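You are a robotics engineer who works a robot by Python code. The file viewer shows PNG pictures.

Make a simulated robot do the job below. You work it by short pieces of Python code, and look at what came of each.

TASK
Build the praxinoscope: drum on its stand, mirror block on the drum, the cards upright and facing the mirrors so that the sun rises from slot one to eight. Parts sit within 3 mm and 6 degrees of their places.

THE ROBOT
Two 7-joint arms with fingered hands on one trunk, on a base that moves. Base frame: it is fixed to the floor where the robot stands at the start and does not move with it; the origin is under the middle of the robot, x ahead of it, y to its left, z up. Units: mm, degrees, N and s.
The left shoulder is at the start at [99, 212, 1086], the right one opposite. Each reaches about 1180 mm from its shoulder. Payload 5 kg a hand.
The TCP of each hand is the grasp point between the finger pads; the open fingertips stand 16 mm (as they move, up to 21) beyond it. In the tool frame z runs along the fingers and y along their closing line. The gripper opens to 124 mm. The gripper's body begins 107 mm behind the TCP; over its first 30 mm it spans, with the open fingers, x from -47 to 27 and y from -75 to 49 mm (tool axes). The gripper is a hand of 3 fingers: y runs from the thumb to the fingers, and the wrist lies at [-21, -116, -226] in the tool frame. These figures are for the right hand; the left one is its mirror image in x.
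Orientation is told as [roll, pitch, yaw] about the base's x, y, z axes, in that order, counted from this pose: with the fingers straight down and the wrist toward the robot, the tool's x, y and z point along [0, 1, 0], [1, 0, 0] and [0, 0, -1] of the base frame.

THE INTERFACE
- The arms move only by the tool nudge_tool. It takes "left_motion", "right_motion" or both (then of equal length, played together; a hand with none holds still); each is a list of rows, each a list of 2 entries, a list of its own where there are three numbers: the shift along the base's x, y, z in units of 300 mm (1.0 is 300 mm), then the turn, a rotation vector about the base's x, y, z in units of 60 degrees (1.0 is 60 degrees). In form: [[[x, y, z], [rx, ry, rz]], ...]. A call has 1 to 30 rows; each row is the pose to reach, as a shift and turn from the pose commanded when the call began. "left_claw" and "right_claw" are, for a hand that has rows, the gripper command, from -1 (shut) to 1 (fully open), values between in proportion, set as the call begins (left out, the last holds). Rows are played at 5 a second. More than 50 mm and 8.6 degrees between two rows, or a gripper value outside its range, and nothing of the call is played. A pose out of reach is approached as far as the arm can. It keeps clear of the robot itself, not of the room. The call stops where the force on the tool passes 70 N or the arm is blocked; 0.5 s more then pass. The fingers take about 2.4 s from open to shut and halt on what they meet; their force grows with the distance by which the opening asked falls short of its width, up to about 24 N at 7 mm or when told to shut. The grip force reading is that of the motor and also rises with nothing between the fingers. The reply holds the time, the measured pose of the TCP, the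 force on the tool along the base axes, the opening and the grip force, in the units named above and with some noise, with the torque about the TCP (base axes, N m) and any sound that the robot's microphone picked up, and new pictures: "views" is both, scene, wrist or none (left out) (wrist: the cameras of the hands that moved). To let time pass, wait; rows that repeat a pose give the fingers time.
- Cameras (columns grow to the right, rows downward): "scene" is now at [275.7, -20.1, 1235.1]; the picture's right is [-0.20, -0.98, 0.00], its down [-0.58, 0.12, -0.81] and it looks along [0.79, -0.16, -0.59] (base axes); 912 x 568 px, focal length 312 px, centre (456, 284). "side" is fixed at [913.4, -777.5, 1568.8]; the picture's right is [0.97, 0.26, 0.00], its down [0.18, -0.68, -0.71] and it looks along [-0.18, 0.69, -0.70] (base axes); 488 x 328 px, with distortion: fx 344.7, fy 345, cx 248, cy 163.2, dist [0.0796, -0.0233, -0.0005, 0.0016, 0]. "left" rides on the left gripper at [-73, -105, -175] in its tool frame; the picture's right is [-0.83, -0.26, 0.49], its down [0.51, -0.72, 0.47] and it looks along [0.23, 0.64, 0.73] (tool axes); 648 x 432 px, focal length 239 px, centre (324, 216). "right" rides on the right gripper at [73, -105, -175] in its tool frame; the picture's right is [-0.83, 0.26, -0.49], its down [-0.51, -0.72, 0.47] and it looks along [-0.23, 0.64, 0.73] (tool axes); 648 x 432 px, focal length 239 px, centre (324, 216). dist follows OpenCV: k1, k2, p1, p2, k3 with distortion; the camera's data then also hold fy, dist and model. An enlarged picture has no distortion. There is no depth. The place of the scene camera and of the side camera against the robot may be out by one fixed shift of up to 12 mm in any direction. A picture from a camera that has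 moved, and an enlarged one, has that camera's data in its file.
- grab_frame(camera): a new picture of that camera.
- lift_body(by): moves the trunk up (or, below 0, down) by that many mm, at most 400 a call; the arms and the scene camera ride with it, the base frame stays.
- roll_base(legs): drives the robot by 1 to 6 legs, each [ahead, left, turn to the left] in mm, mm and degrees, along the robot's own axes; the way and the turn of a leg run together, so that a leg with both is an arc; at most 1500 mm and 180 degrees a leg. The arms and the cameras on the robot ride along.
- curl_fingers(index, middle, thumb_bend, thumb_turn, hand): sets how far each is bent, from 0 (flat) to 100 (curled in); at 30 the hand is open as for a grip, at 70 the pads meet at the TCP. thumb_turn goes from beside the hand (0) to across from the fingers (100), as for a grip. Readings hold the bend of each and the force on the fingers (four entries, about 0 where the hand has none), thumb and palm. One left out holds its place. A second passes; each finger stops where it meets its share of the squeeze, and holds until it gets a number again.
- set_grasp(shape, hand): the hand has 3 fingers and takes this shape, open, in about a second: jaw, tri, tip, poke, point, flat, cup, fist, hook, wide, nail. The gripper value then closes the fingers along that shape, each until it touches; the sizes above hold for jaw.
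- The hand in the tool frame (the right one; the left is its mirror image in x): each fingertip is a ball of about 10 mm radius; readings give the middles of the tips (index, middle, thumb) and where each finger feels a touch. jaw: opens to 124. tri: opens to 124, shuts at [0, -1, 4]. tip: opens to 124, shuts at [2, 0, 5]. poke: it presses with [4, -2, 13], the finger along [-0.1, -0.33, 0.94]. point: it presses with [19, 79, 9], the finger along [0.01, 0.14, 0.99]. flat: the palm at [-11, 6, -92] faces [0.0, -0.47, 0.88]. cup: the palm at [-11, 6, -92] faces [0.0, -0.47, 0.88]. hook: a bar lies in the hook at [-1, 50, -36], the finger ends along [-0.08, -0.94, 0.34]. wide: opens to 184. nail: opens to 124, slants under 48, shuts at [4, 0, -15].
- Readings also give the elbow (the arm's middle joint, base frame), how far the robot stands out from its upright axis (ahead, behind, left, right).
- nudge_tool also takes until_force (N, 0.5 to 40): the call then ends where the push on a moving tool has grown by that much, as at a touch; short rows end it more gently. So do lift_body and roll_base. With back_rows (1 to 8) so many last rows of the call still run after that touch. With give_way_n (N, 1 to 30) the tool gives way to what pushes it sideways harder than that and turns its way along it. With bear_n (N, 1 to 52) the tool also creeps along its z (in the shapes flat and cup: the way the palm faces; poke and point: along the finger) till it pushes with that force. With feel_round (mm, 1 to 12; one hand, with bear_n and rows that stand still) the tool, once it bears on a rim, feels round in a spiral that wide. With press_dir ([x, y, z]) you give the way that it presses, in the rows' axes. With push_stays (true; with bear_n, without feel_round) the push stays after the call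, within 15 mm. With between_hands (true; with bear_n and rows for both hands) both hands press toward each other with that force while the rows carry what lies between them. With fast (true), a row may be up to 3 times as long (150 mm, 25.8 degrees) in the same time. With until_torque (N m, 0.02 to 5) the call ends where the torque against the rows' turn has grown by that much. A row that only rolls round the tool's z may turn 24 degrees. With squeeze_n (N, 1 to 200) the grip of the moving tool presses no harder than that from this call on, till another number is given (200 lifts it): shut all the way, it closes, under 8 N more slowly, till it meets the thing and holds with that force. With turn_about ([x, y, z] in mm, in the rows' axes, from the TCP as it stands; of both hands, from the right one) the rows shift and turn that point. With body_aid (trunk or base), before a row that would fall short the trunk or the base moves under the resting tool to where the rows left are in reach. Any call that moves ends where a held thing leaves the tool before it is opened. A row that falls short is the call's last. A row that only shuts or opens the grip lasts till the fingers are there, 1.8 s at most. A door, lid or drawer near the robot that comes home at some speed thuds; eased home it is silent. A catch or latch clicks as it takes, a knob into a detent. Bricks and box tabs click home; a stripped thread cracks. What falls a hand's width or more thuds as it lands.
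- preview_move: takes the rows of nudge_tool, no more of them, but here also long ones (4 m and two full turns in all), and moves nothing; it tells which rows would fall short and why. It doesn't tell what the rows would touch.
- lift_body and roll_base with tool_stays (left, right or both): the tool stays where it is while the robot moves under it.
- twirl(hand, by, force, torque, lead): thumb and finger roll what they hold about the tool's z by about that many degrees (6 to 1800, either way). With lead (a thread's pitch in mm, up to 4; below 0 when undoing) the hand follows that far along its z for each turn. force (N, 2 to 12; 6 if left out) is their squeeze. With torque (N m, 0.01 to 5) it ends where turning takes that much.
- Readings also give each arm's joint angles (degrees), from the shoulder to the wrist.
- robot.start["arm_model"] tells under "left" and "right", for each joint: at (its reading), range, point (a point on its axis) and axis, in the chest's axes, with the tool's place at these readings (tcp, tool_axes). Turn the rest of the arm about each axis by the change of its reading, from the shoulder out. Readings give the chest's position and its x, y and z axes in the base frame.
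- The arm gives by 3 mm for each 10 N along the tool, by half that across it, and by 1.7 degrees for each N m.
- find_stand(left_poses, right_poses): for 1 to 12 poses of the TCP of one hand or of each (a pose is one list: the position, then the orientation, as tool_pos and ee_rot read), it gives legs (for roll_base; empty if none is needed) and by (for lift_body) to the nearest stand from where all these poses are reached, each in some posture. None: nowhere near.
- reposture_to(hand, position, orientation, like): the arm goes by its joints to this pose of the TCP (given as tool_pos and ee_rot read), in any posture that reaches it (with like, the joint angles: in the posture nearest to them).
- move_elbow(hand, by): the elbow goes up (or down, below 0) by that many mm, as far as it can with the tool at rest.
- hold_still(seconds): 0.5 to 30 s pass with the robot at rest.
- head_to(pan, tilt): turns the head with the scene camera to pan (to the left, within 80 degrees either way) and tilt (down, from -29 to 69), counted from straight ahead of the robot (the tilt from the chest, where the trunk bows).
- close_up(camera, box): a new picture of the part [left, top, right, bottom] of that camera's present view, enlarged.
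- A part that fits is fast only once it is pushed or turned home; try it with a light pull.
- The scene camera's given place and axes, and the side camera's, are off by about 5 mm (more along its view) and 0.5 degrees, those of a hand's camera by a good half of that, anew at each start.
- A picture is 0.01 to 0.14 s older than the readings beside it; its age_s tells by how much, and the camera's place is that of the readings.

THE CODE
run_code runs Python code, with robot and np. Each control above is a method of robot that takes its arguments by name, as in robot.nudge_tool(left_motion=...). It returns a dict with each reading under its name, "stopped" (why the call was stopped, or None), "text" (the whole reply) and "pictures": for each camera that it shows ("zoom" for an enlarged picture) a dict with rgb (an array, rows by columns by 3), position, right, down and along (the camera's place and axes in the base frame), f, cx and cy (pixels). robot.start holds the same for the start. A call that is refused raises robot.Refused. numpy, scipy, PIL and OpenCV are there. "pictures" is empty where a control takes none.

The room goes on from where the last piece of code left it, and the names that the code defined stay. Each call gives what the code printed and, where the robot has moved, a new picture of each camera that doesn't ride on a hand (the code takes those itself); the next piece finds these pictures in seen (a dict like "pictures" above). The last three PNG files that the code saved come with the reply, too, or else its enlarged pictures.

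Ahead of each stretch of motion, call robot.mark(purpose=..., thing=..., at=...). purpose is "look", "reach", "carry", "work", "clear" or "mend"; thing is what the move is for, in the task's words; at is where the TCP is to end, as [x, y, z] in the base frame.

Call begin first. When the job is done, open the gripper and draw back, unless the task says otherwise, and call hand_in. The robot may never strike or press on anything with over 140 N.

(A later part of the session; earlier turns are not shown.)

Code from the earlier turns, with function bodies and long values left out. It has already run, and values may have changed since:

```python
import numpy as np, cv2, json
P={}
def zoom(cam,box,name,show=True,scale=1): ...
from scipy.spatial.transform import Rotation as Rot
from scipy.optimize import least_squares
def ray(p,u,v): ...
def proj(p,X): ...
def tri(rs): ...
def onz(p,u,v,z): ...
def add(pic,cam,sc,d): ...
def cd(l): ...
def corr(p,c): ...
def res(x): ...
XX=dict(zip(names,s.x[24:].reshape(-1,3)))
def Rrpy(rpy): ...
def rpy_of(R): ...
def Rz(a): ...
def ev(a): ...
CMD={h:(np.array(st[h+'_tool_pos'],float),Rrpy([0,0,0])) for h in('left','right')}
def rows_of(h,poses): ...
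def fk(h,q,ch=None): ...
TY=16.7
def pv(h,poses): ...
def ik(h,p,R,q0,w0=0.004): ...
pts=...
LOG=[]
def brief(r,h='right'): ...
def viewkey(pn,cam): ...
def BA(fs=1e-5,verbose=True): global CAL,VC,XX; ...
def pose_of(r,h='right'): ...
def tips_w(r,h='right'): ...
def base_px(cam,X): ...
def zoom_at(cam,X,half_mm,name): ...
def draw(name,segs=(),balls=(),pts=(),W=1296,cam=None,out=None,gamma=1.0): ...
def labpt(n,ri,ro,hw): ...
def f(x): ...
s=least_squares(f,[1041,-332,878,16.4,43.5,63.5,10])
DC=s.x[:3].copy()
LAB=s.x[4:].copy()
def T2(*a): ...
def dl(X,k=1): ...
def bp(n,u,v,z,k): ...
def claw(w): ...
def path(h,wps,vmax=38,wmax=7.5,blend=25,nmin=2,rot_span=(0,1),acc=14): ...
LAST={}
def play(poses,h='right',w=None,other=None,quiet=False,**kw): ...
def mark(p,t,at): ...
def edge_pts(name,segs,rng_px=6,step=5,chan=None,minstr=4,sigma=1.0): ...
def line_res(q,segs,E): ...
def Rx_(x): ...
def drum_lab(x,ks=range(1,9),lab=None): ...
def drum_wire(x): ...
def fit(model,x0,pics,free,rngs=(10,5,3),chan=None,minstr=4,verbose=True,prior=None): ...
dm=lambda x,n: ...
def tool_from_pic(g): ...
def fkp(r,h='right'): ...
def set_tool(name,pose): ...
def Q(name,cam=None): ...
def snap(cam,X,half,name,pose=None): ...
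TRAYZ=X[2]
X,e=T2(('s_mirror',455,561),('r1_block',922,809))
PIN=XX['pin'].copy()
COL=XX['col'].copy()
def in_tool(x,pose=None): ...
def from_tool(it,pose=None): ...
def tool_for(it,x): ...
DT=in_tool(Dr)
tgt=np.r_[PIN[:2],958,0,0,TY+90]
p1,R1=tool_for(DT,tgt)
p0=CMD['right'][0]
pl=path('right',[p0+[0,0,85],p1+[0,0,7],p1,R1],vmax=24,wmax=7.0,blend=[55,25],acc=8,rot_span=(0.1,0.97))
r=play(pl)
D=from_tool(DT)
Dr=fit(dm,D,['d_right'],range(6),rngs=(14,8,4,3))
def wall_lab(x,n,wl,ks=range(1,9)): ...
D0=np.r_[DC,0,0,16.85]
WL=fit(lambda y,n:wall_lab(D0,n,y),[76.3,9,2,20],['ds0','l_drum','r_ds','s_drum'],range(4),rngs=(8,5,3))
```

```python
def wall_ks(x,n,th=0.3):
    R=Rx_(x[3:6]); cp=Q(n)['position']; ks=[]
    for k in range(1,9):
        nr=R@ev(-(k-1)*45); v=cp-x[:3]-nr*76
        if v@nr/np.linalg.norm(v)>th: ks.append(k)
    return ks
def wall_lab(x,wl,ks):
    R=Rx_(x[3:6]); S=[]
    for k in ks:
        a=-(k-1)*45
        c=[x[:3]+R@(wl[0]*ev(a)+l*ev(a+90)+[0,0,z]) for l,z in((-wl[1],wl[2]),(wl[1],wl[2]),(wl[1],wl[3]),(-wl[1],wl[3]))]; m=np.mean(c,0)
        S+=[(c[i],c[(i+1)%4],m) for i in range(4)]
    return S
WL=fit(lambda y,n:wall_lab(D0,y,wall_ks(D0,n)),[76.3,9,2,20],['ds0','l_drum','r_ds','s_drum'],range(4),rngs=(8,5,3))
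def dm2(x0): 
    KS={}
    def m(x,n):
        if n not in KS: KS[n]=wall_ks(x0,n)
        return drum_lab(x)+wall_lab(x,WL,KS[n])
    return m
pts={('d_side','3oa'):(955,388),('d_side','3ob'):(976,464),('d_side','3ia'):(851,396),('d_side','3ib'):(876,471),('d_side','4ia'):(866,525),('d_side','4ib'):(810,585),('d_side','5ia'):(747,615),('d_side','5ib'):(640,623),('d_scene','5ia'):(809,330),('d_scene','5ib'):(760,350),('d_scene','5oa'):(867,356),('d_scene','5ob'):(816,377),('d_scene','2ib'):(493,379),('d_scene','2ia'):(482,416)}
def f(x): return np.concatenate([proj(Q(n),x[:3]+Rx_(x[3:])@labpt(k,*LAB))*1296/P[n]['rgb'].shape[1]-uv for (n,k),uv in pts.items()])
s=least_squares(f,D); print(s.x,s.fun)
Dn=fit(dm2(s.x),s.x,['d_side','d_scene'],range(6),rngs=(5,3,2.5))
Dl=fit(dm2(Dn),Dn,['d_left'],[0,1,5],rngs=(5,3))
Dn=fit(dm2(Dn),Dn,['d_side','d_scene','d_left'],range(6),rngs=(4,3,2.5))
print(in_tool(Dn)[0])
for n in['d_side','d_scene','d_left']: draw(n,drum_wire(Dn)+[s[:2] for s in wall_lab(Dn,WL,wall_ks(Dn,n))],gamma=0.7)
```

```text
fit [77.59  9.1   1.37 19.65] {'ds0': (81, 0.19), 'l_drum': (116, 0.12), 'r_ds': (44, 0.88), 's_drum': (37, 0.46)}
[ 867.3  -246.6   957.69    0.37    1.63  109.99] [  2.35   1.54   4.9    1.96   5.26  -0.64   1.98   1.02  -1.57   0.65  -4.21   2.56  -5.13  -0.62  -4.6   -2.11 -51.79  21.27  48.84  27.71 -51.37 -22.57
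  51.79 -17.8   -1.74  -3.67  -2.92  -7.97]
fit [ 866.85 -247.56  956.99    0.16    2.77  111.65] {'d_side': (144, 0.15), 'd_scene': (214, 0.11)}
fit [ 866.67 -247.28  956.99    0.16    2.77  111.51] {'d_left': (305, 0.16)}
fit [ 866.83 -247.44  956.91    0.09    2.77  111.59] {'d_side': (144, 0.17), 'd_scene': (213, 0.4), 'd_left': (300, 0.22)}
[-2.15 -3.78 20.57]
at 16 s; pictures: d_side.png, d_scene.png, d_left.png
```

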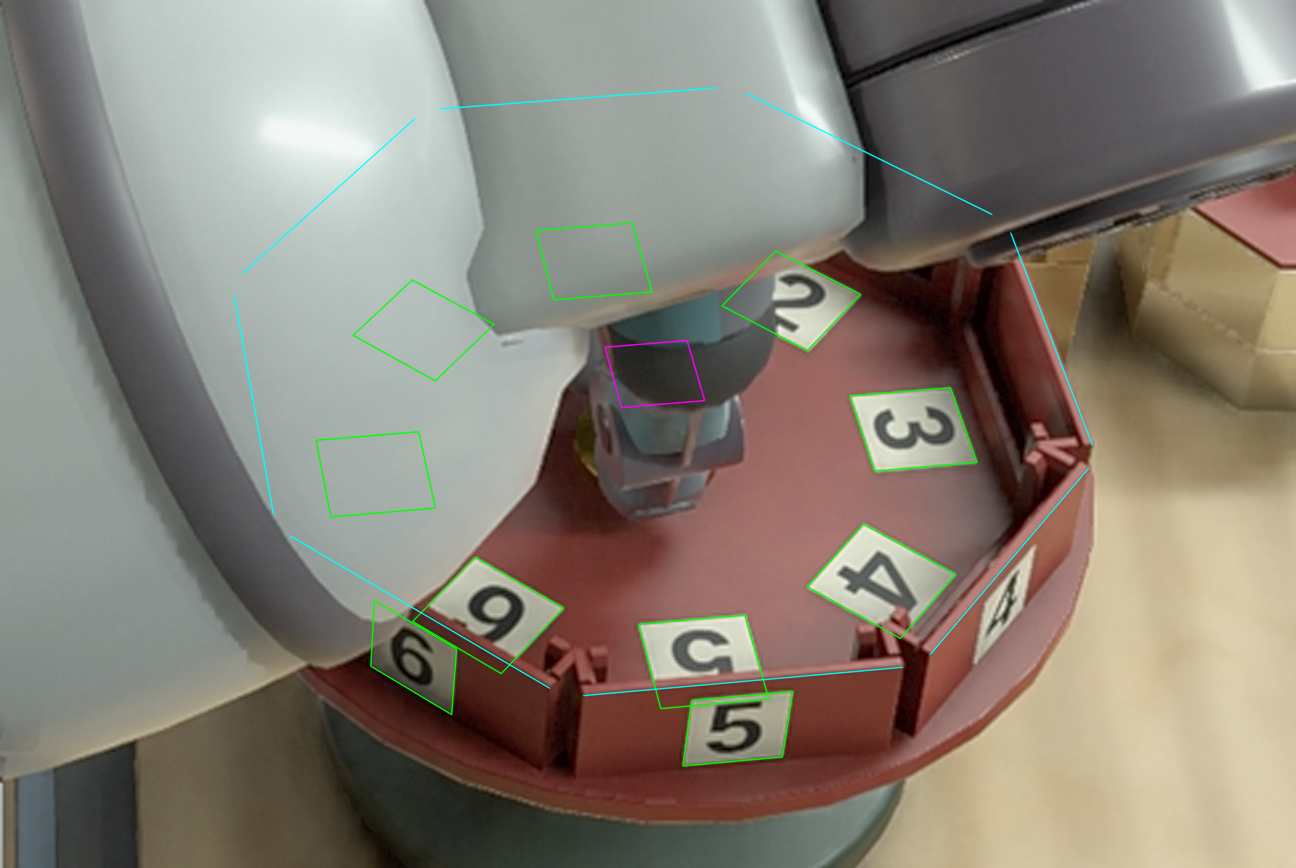

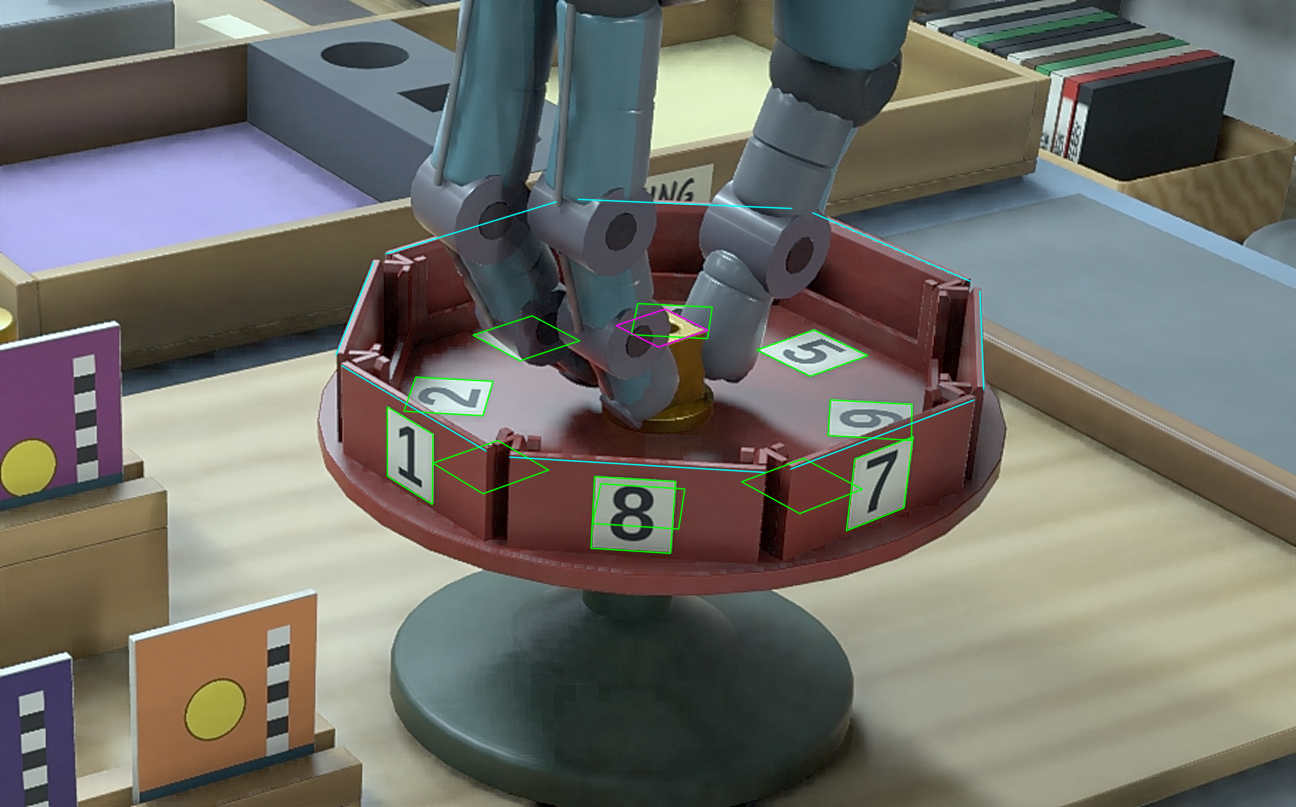

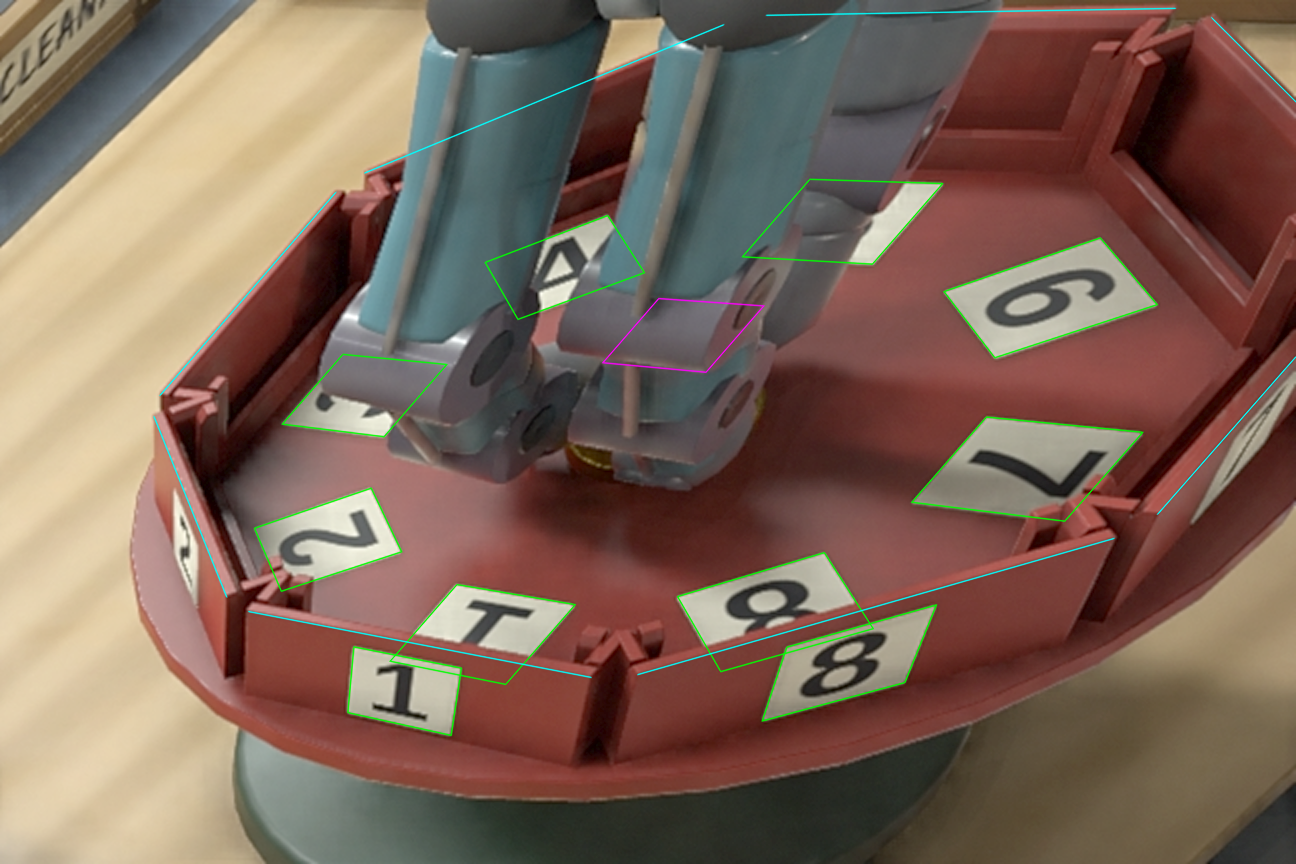

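```python
def circ(c,rad,a0=0,a1=360,n=36,inside=False):
    t=np.linspace(a0,a1,n+1); C=[c+rad*ev(a) for a in t]
    return [(C[i],C[i+1],(c if inside else c+(C[i]-c)*1.5)) for i in range(n)]
def stand_model(x,n):
    cp=Q(n)['position']; a=np.degrees(np.arctan2(cp[1]-PIN[1],cp[0]-PIN[0]))
    return circ(np.array([x[0],x[1],x[3]]),x[2],a+85,a+150,6)+circ(np.array([x[0],x[1],x[3]]),x[2],a-150,a-85,6)+circ(np.array([x[0],x[1],TRAYZ]),x[2],a-80,a+80,16)
S0=fit(stand_model,[*COL[:2],62,884],['ds0','l_stand','r_ds','s_stand'],[0,1,2,3],rngs=(14,6,3),minstr=2)
snap('scene',np.r_[COL[:2],885],50,'st_scene'); snap('left',np.r_[COL[:2],885],60,'st_left'); snap('side',np.r_[COL[:2],885],60,'st_side')
S1=fit(stand_model,S0,['st_scene','st_left','st_side'],[0,1],rngs=(8,4,3),minstr=2)
print('stand shift',S1[:2]-S0[:2])
if np.abs(S1[:2]-S0[:2]).max()<1.0:
    DT=in_tool(Dn)
    p1,R1=tool_for(DT,np.r_[PIN[:2],951,0,0,TY+90])
    r=play(path('right',[p1,R1],vmax=4,wmax=3,nmin=3))
    D=from_tool(DT)
    for cam in('side','scene','left'): snap(cam,D[:3],85 if cam!='scene' else 65,'d_'+cam)
    Dn=fit(dm2(D),D,['d_side','d_scene','d_left'],range(6),rngs=(6,3,2.5))
    for cam in('side','scene','left'): fit(dm2(Dn),Dn,['d_'+cam],[0,1],rngs=(3,2.5))
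    print('hole bottom - pin',(Dn[:3]+Rx_(Dn[3:])@[0,0,-5]-PIN))
draw('st_scene',[s[:2] for s in stand_model(S1,'st_scene')])
```

```text
fit [ 867.1  -244.91   61.66  883.8 ] {'ds0': (63, 0.42), 'l_stand': (136, 0.27), 'r_ds': (76, 0.55), 's_stand': (94, 0.45)}
fit [ 866.91 -244.74   61.66  883.8 ] {'st_scene': (52, 0.81), 'st_left': (55, 0.56), 'st_side': (57, 0.86)}
stand shift [-0.2   0.17]
t 16.5 stop None pos [863.6, -243.0, 970.3] rot [0.1, -2.6, 101.9] F [0.9, 0.0, -2.6] T [0.0, 0.03, -0.01] w 9.3 g 15.5
  tips [[7.6, 10.9, 4.7], [-15.7, 11.2, 5.2], [0.4, -18.1, 2.6]] ff [11.0, 4.5, 0.0, 0.0, 13.8, 0.0] q [115.4, 33.7, -50.3, 60.1, 104.5, -104.4, -70.5] chest [83.3, -0.6, 1097.4]
  ! right_touch: [[6.8, 6.9, 4.5], [-9.5, 6.6, 3.3], [1.2, -9.9, 2.5]]
fit [ 867.3  -244.56  950.05    0.02    0.12  106.71] {'d_side': (117, 0.31), 'd_scene': (198, 0.15), 'd_left': (298, 0.2)}
fit [ 867.45 -244.36  950.05    0.02    0.12  106.71] {'d_side': (118, 0.12)}
fit [ 867.25 -244.59  950.05    0.02    0.12  106.71] {'d_scene': (198, 0.1)}
fit [ 867.29 -244.56  950.05    0.02    0.12  106.71] {'d_left': (298, 0.19)}
hole bottom - pin [0.36 0.03 2.24]
at 17 s; pictures: scene, side, st_scene.png
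```

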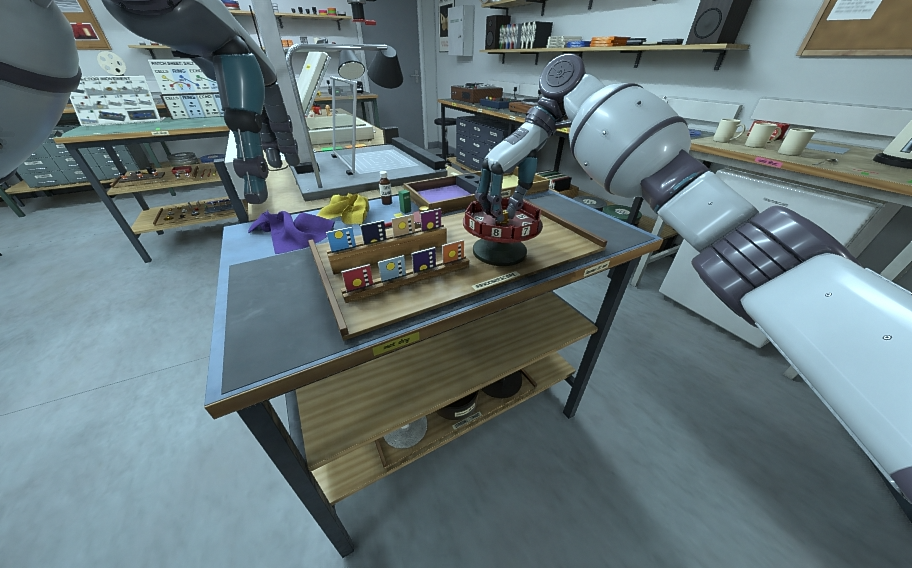

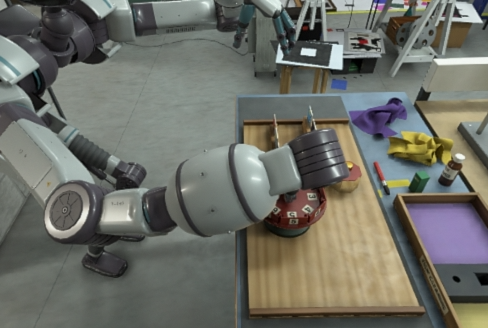

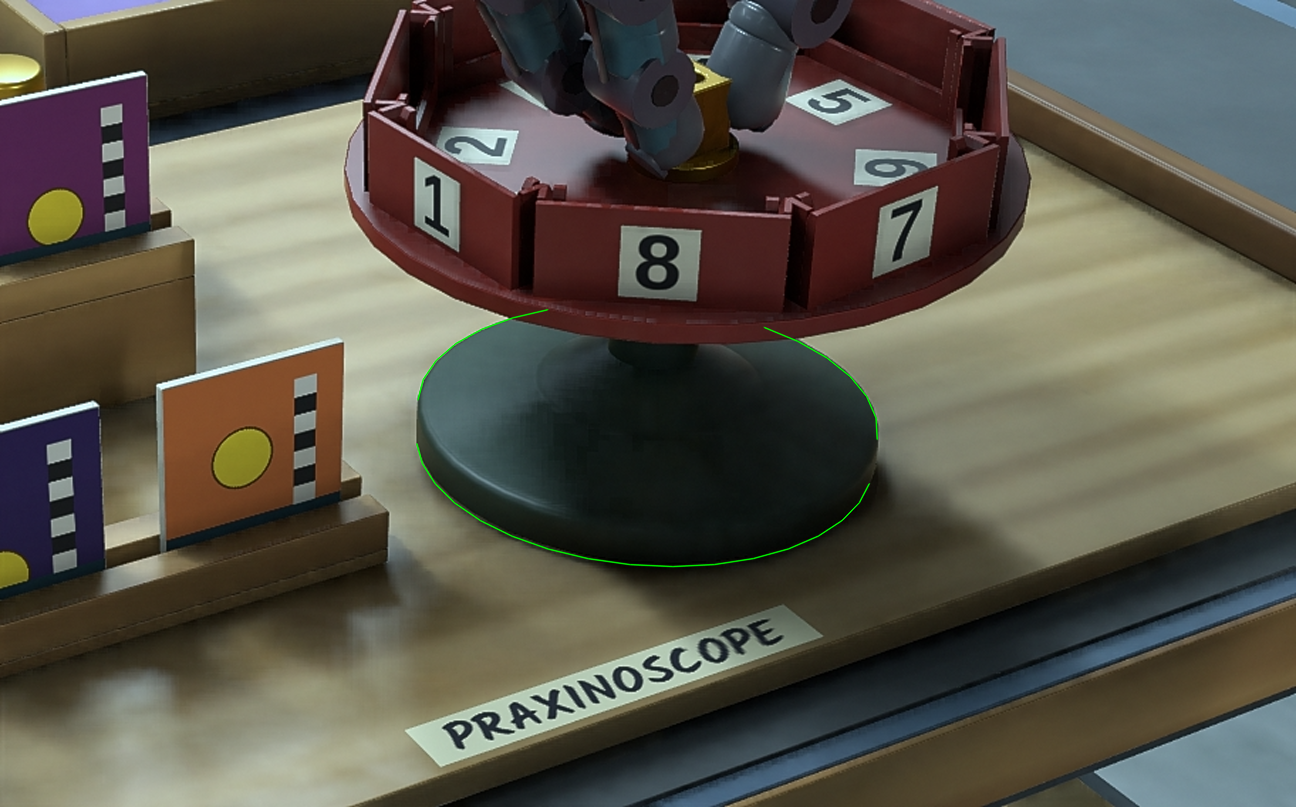

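```python
def play(poses,h='right',w=None,other=None,quiet=False,**kw):
    a={h+'_motion':rows_of(h,poses)}
    if w is not None: a[h+'_claw']=claw(w)
    if other: a['left_motion']=rows_of('left',other)
    r=robot.nudge_tool(**a,**kw); LAST['r']=r
    if r['stopped'] or 'bear_n' in kw or 'give_way_n' in kw: CMD[h]=(fkp(r,h)[0],poses[-1][1] if np.allclose(poses[-1][1],CMD[h][1],atol=0.02) else fkp(r,h)[1])
    else: CMD[h]=(np.array(poses[-1][0],float),poses[-1][1])
    if other: CMD['left']=other[-1]
    if quiet: LOG.append(r)
    else: brief(r,h); print('  fk',fkp(r,h)[0],'cmd',CMD[h][0])
    return r
DT=in_tool(Dn)
p0,R1=CMD['right']; dxy=np.r_[PIN[:2]-Dn[:2],0]; drop=Dn[2]-(COL[2]+5)
print(drop)
pl=[(p0+dxy*min(1,d/2)-[0,0,d],R1) for d in(2,5,9,14,19,23,26,drop,drop+1.0)]
r=play(pl,until_force=5)
D=from_tool(DT)
for cam in('side','scene','left'): snap(cam,D[:3],85 if cam!='scene' else 65,'d_'+cam)
Dn=fit(dm2(D),D,['d_side','d_scene','d_left'],range(6),rngs=(8,4,2.5))
print('drum underside - collar',(Dn[:3]+Rx_(Dn[3:])@[0,0,-5]-COL))
draw('d_scene',drum_wire(Dn),gamma=0.7)
```

```text
27.626982716725934
t 18.7 stop None pos [864.3, -242.4, 943.5] rot [0.1, -2.6, 101.9] F [0.1, 0.3, -1.1] T [0.0, 0.03, -0.02] w 9.2 g 15.8
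  tips [[7.6, 10.9, 4.7], [-16.1, 11.4, 4.6], [0.4, -18.1, 2.6]] ff [11.3, 4.3, 0.0, 0.0, 14.2, 0.0] q [113.1, 34.1, -50.0, 60.8, 103.7, -103.1, -71.5] chest [83.1, -0.4, 1097.4]
  ! right_touch: [[7.3, 6.3, 5.5], [-9.6, 7.3, 3.6], [1.0, -10.1, 3.0]]
  fk [ 864.94 -243.35  943.35] cmd [ 863.95 -242.35  943.11]
fit [ 867.34 -244.59  923.21    0.1     0.11  107.3 ] {'d_side': (114, 0.28), 'd_scene': (197, 0.21), 'd_left': (305, 0.19)}
drum underside - collar [0.49 0.06 0.79]
at 19 s; pictures: scene, side, d_scene.png
```

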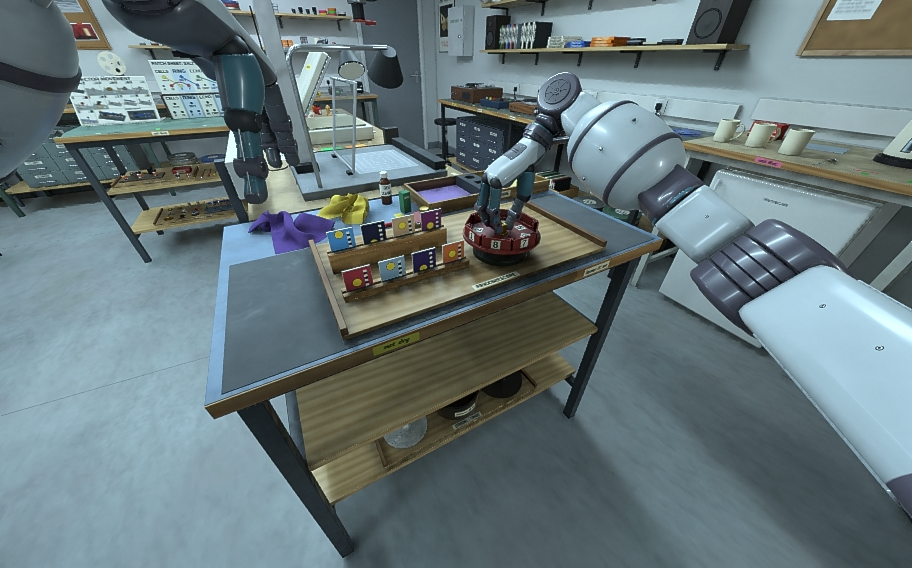

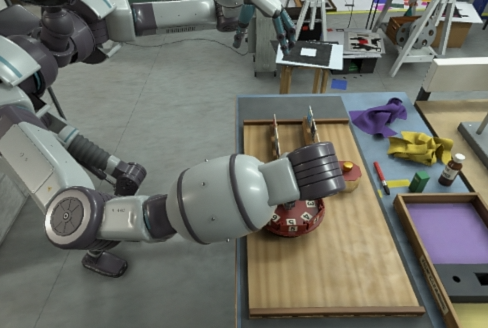

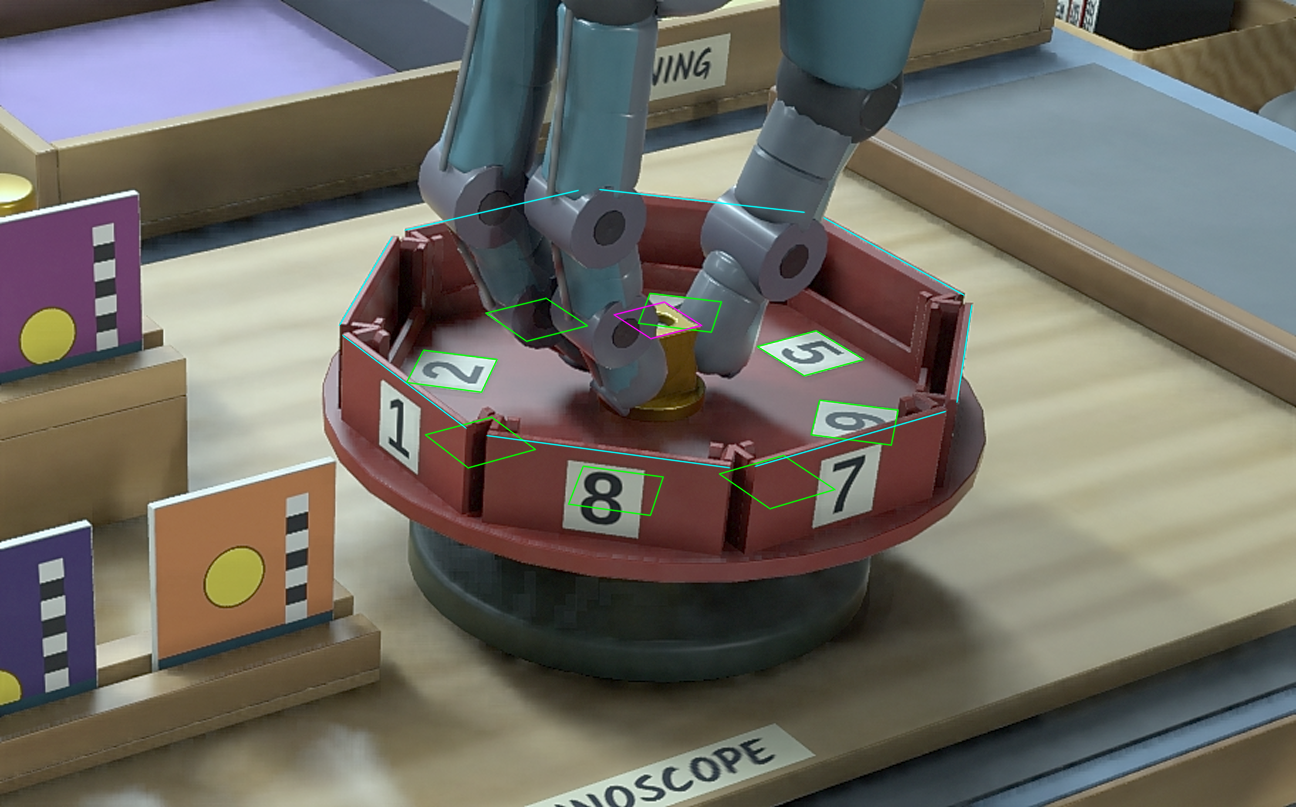

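```python
def oct_pts(x,ap,z):
    R=Rx_(x[3:6]); rc=ap/np.cos(np.pi/8); return [x[:3]+R@(rc*ev(22.5+45*i)+[0,0,z]) for i in range(8)]
BAP=37.1
def block_top(x,n=None,ap=None):
    c=oct_pts(x,ap or BAP,0); return [(c[i],c[(i+1)%8],x[:3]+(c[i]+c[(i+1)%8]-2*x[:3])) for i in range(8)]
def block_wire(x):
    a=oct_pts(x,BAP,0); b=oct_pts(x,BAP,-46.8); R=Rx_(x[3:6]); k=[x[:3]+R@(KR*ev(t)+[0,0,22]) for t in np.linspace(0,360,25)]
    return [(a[i],a[(i+1)%8]) for i in range(8)]+[(b[i],b[(i+1)%8],(0,255,255)) for i in range(8)]+[(a[i],b[i],(0,255,255)) for i in range(8)]+[(k[i],k[i+1],(255,0,255)) for i in range(24)]
GB=(-1,1.4,0)  # red top is dark in this channel
Bk=fit(lambda x,n:block_top(x,n,x[6]),[993.2,-89.3,920.1,0,0,13.3,37.1],['r1_block','s_mirror'],[0,1,2,5,6],rngs=(6,3),chan=GB,minstr=2)
BAP=Bk[6]; Bk=Bk[:6]
q=Q('s_mirror'); dist=(XX['knob']-q['position'])@q['along']; KR=(613-502)/4*dist/q['f']; print('knob r',KR)
print('knob lower rim', onz(q,547/2,316/2,930),[ (z,np.linalg.norm(onz(q,547/2,316/2,z)[:2]-Bk[:2]).round(1)) for z in (927,928,929,930,931,932)])
Rk=Rrpy([0,0,TY+45])
KN=np.r_[Bk[:2],Bk[2]+15.5]
G=KN-Rk@np.array([-3.0,-2.0,5.0])
p0=CMD['right'][0]
pl=path('right',[p0+[0,0,58],np.r_[G[:2],1000],np.r_[G[:2],976],Rk],vmax=30,blend=[30,24],acc=10,rot_span=(0.12,0.92))
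pv('right',pl); print(len(pl))
mark('clear','drum',p0+[0,0,50])
r=play([CMD['right']],w=46)
mark('reach','mirror block',G)
r=play(pl)
for cam in('side','scene','left'): snap(cam,Dn[:3],85 if cam!='scene' else 65,'d_'+cam)
D=fit(dm2(Dn),Dn,['d_side','d_scene','d_left'],range(6),rngs=(10,5,2.5))
snap('right',Bk[:3],60,'b_right'); draw('b_right',block_wire(Bk),gamma=0.8)
draw('d_scene',drum_wire(D),gamma=0.7)
```

```text
fit [993.48 -88.83 918.86   0.     0.    12.66  36.53] {'r1_block': (112, 0.47), 's_mirror': (92, 0.28)}
knob r 12.053231453617416
knob lower rim [ 994.2  -104.05  930.  ] [(927, np.float64(12.1)), (928, np.float64(13.2)), (929, np.float64(14.2)), (930, np.float64(15.2)), (931, np.float64(16.3)), (932, np.float64(17.3))]
every row is in reach
right fingertips at the last pose, as now bent (base frame): [[990.0, -71.0, 971.0], [1011.0, -84.0, 972.0], [983.0, -101.0, 973.0]]
12
t 20.4 stop None pos [864.5, -242.7, 943.9] rot [0.0, -2.6, 101.9] F [-0.2, 0.4, 0.3] T [-0.01, 0.01, 0.0] w 46.4 g 0.2
  tips [[9.2, 32.0, 5.5], [-16.6, 33.0, 3.6], [-0.2, -33.8, 3.1]] ff [0.0, 0.0, 0.0, 0.0, 0.0, 0.0] q [113.1, 34.1, -50.0, 60.9, 103.7, -103.1, -71.5] chest [83.0, -0.4, 1097.4]
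  fk [ 864.6  -242.86  943.62] cmd [ 863.95 -242.35  943.11]
t 23.3 stop None pos [990.1, -85.3, 976.3] rot [-0.1, 0.0, 61.7] F [0.2, 0.0, 0.9] T [0.01, -0.02, -0.01] w 46.2 g 0.0
  tips [[9.2, 32.0, 5.5], [-16.6, 33.0, 3.6], [-0.2, -33.8, 3.1]] ff [0.0, 0.1, 0.1, 0.0, 0.0, 0.0] q [120.9, 19.3, -56.9, 49.7, 86.6, -79.8, -35.3] chest [82.6, 0.3, 1100.0]
  fk [991.95 -84.29 976.92] cmd [991.79 -85.65 976.  ]
fit [ 867.34 -244.52  923.23    0.11    0.14  107.29] {'d_side': (237, 0.2), 'd_scene': (235, 0.21), 'd_left': (371, 0.16)}
at 23 s; pictures: scene, side, b_right.png, d_scene.png
```

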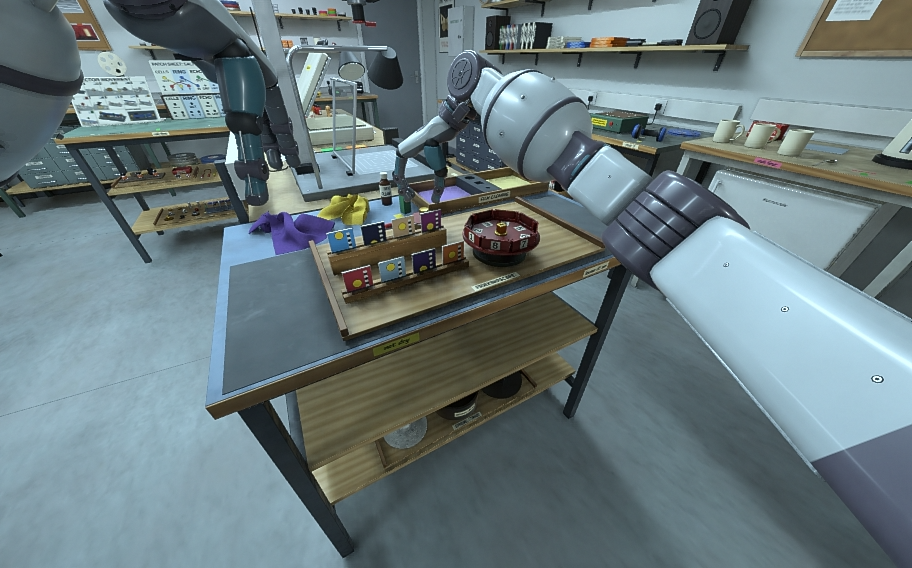

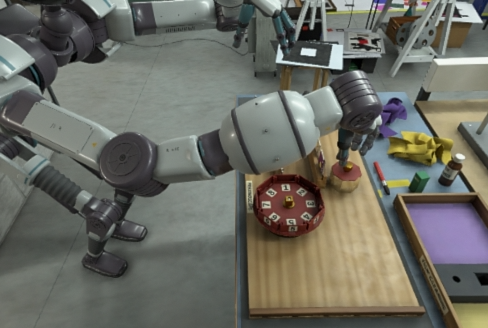

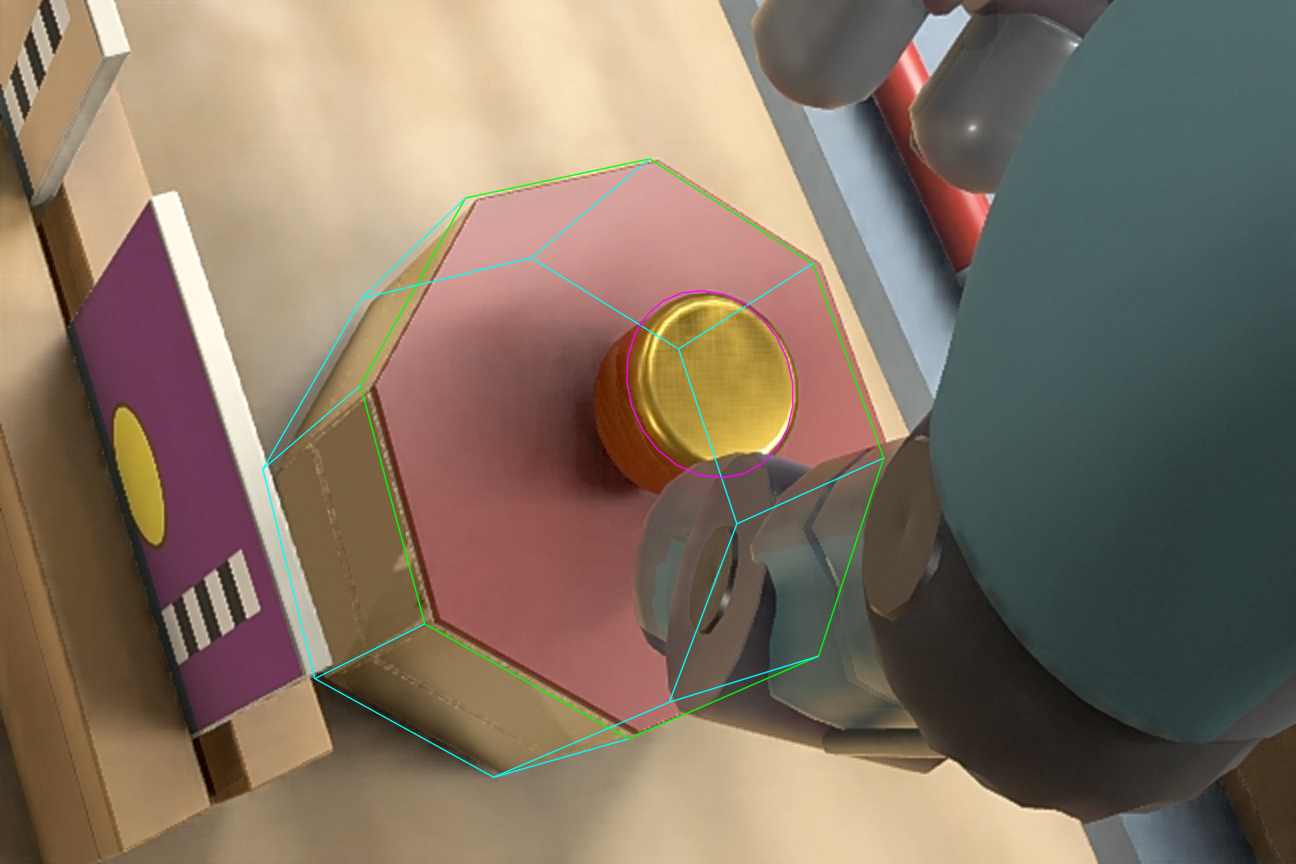

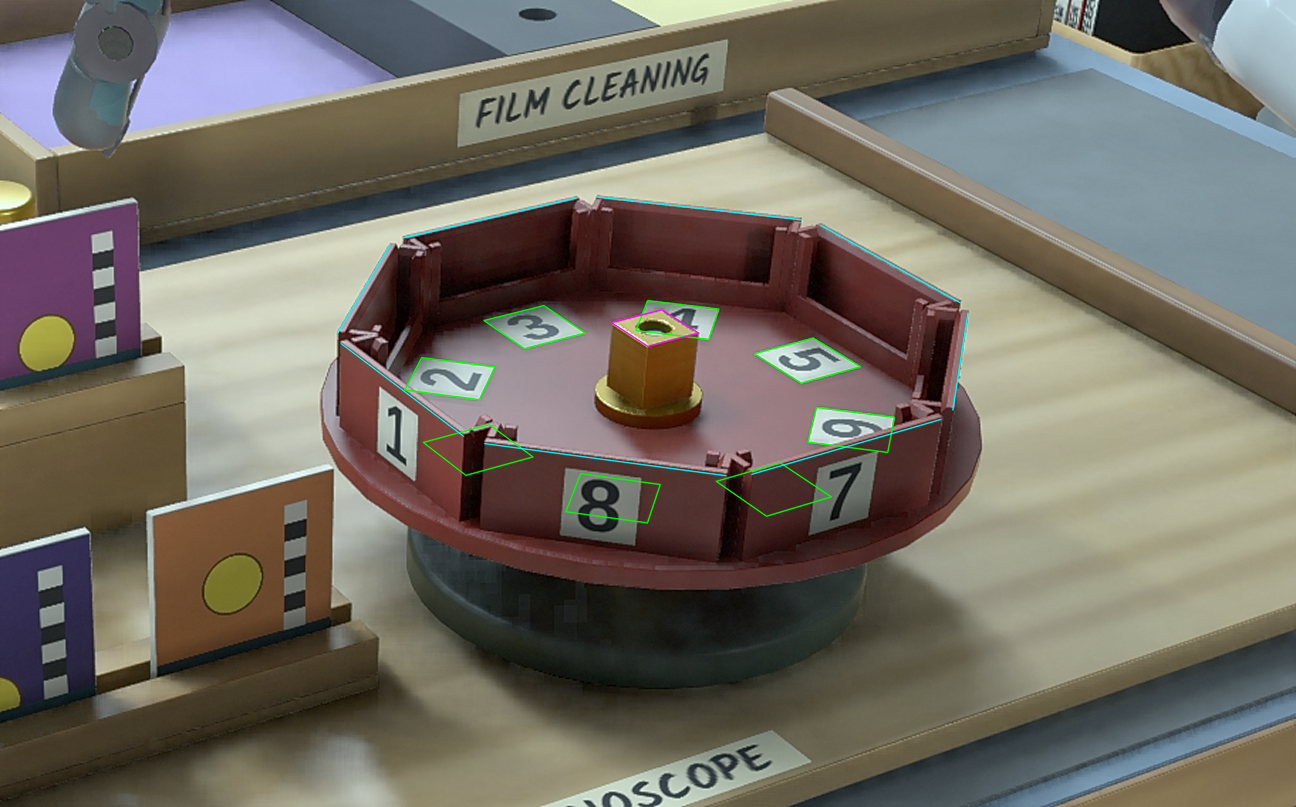

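```python
def fit_oct(x0,picks,free,ap=None,verbose=True):
    x=np.array(x0,float)
    def f(y):
        z=x.copy(); z[free]=y; C=np.array(oct_pts(z,z[6],0)); r=[]
        for n,uvs in picks.items():
            sc=1296/P[n]['rgb'].shape[1] if n not in('s_mirror',) else 2
            pr=proj(Q(n),C)*sc
            for uv in uvs: r+=list(pr[np.argmin(np.linalg.norm(pr-uv,axis=1))]-uv)
        return np.array(r)
    s=least_squares(f,x[free]); x[free]=s.x
    if verbose: print('oct',x,'rms',np.sqrt((s.fun**2).mean()).round(2))
    return x
pk={'r1_block':[(478,91),(826,120),(1058,266),(1078,457),(858,606),(472,612),(171,443),(188,217)],'s_mirror':[(445,186),(580,190),(691,259),(716,356),(636,423),(494,419),(384,346),(367,249)]}
b=fit_oct([993.2,-89.3,920.1,0,0,13.3,36.5],pk,[0,1,2,5,6]); BAP=b[6]; Bk=b[:6].copy()
b2=fit_oct(b,{'b_right':[(654,160),(819,263),(475,200),(377,387),(438,617),(637,731)]},[0,1,2,5])
KN=np.r_[(Bk[:2]+b2[:2])/2,Bk[2]+15.0]
G=KN-Rk@np.array([-3.0,-2.0,4.8])
mark('reach','mirror block',G)
r=play(path('right',[G,Rk],vmax=12,acc=5))
snap('right',Bk[:3],60,'b_right'); draw('b_right',block_wire(Bk),gamma=0.8,out='b_pre')
```

```text
oct [993.64 -88.2  918.73   0.     0.    12.75  36.12] rms 0.93
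oct [995.16 -88.39 918.07   0.     0.    12.88  36.12] rms 1.49
t 24.7 stop None pos [992.6, -85.0, 939.2] rot [0.0, 0.0, 61.7] F [-0.1, 0.8, 0.3] T [-0.03, 0.02, 0.01] w 46.2 g 0.1
  tips [[9.2, 32.0, 5.5], [-16.6, 33.0, 3.6], [-0.2, -33.8, 3.1]] ff [0.0, 0.1, 0.1, 0.1, 0.0, 0.1] q [118.0, 19.8, -56.7, 51.0, 85.6, -77.9, -35.8] chest [83.1, 0.4, 1099.9]
  fk [992.89 -84.35 938.28] cmd [992.71 -85.11 938.53]
at 25 s; pictures: scene, side, b_pre.png
```

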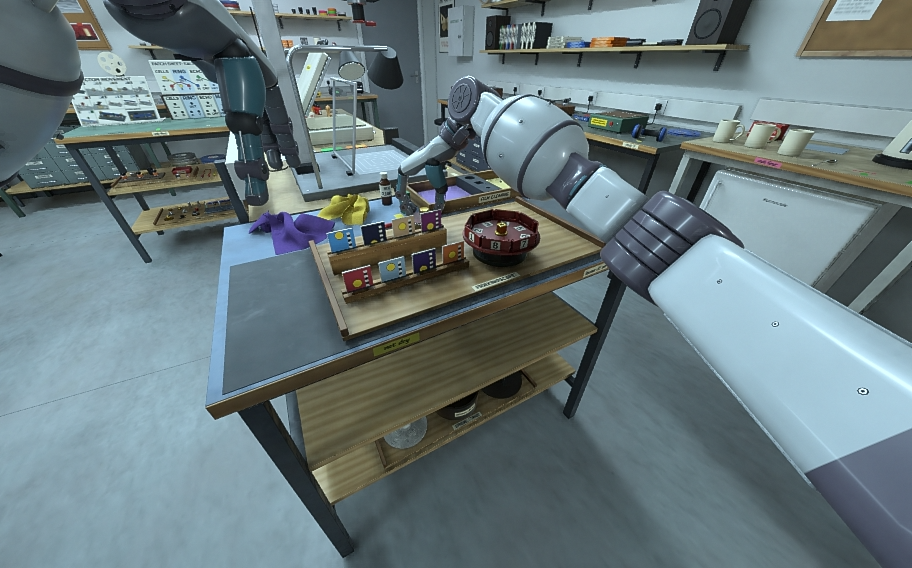

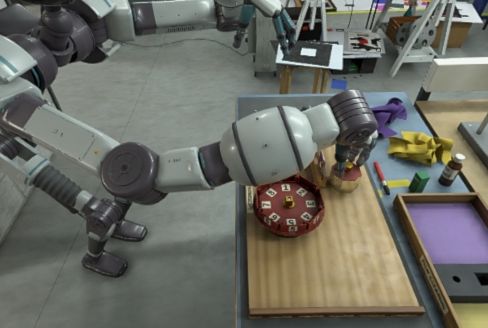

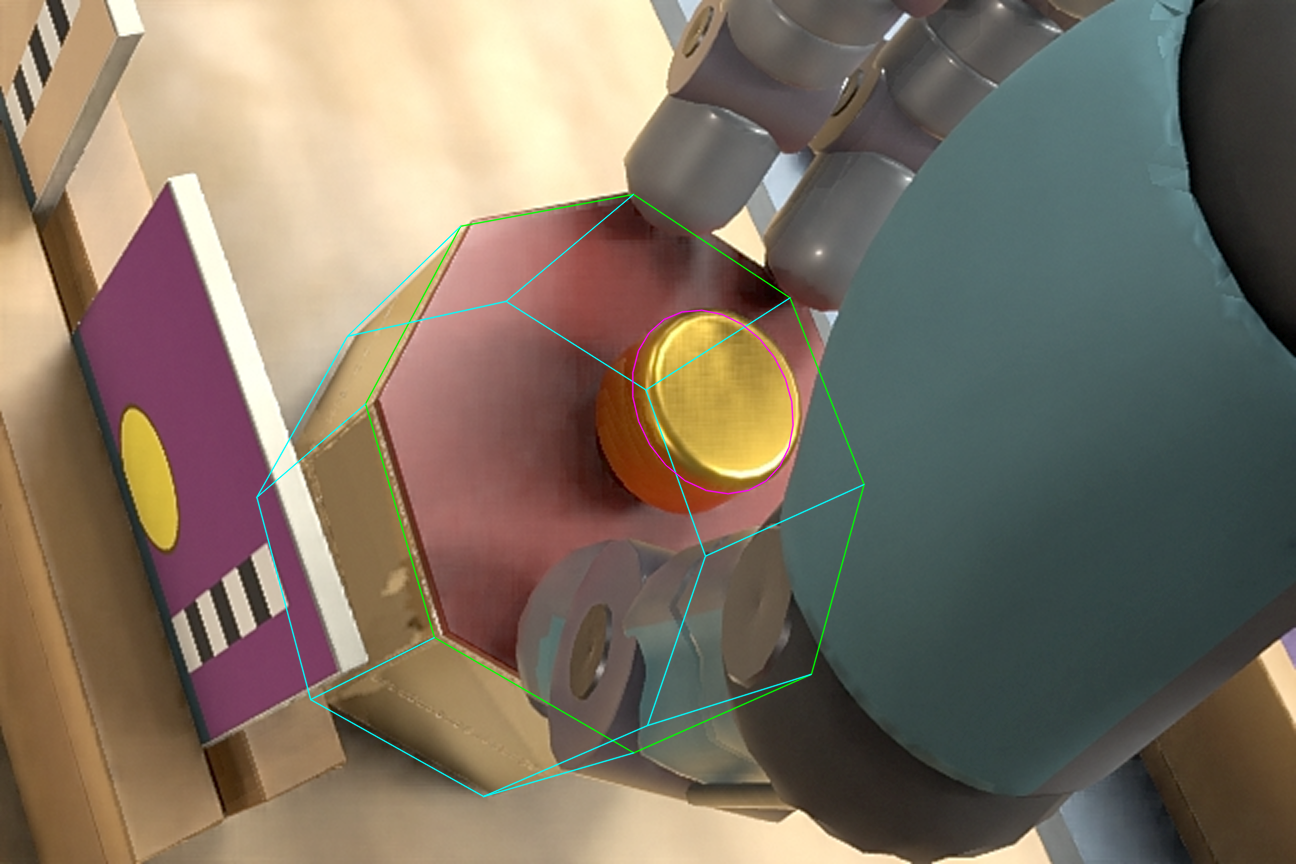

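```python
r=play([CMD['right']],w=0,squeeze_n=18)
snap('right',Bk[:3],60,'b_right'); draw('b_right',gamma=0.8,out='b_grip')
snap('side',Bk[:3],50,'b_side'); draw('b_side',block_wire(Bk),gamma=0.8)
```

```text
t 26.4 stop None pos [992.6, -85.0, 939.7] rot [0.0, 0.0, 61.7] F [0.5, 0.1, 0.4] T [0.01, -0.01, -0.01] w 15.3 g 6.2
  tips [[8.9, 13.9, 4.9], [-16.1, 11.3, 5.9], [0.2, -25.8, 4.6]] ff [0.2, 1.2, 0.0, 0.0, 0.6, 0.1] q [118.0, 19.8, -56.7, 50.9, 85.6, -77.9, -35.8] chest [83.0, 0.4, 1100.0]
  ! right_touch: [-, [-10.2, 4.9, 5.8], [-0.7, -15.7, 4.1]]
  fk [993.12 -84.98 938.14] cmd [992.71 -85.11 938.53]
at 26 s; pictures: scene, side, b_grip.png, b_side.png
```

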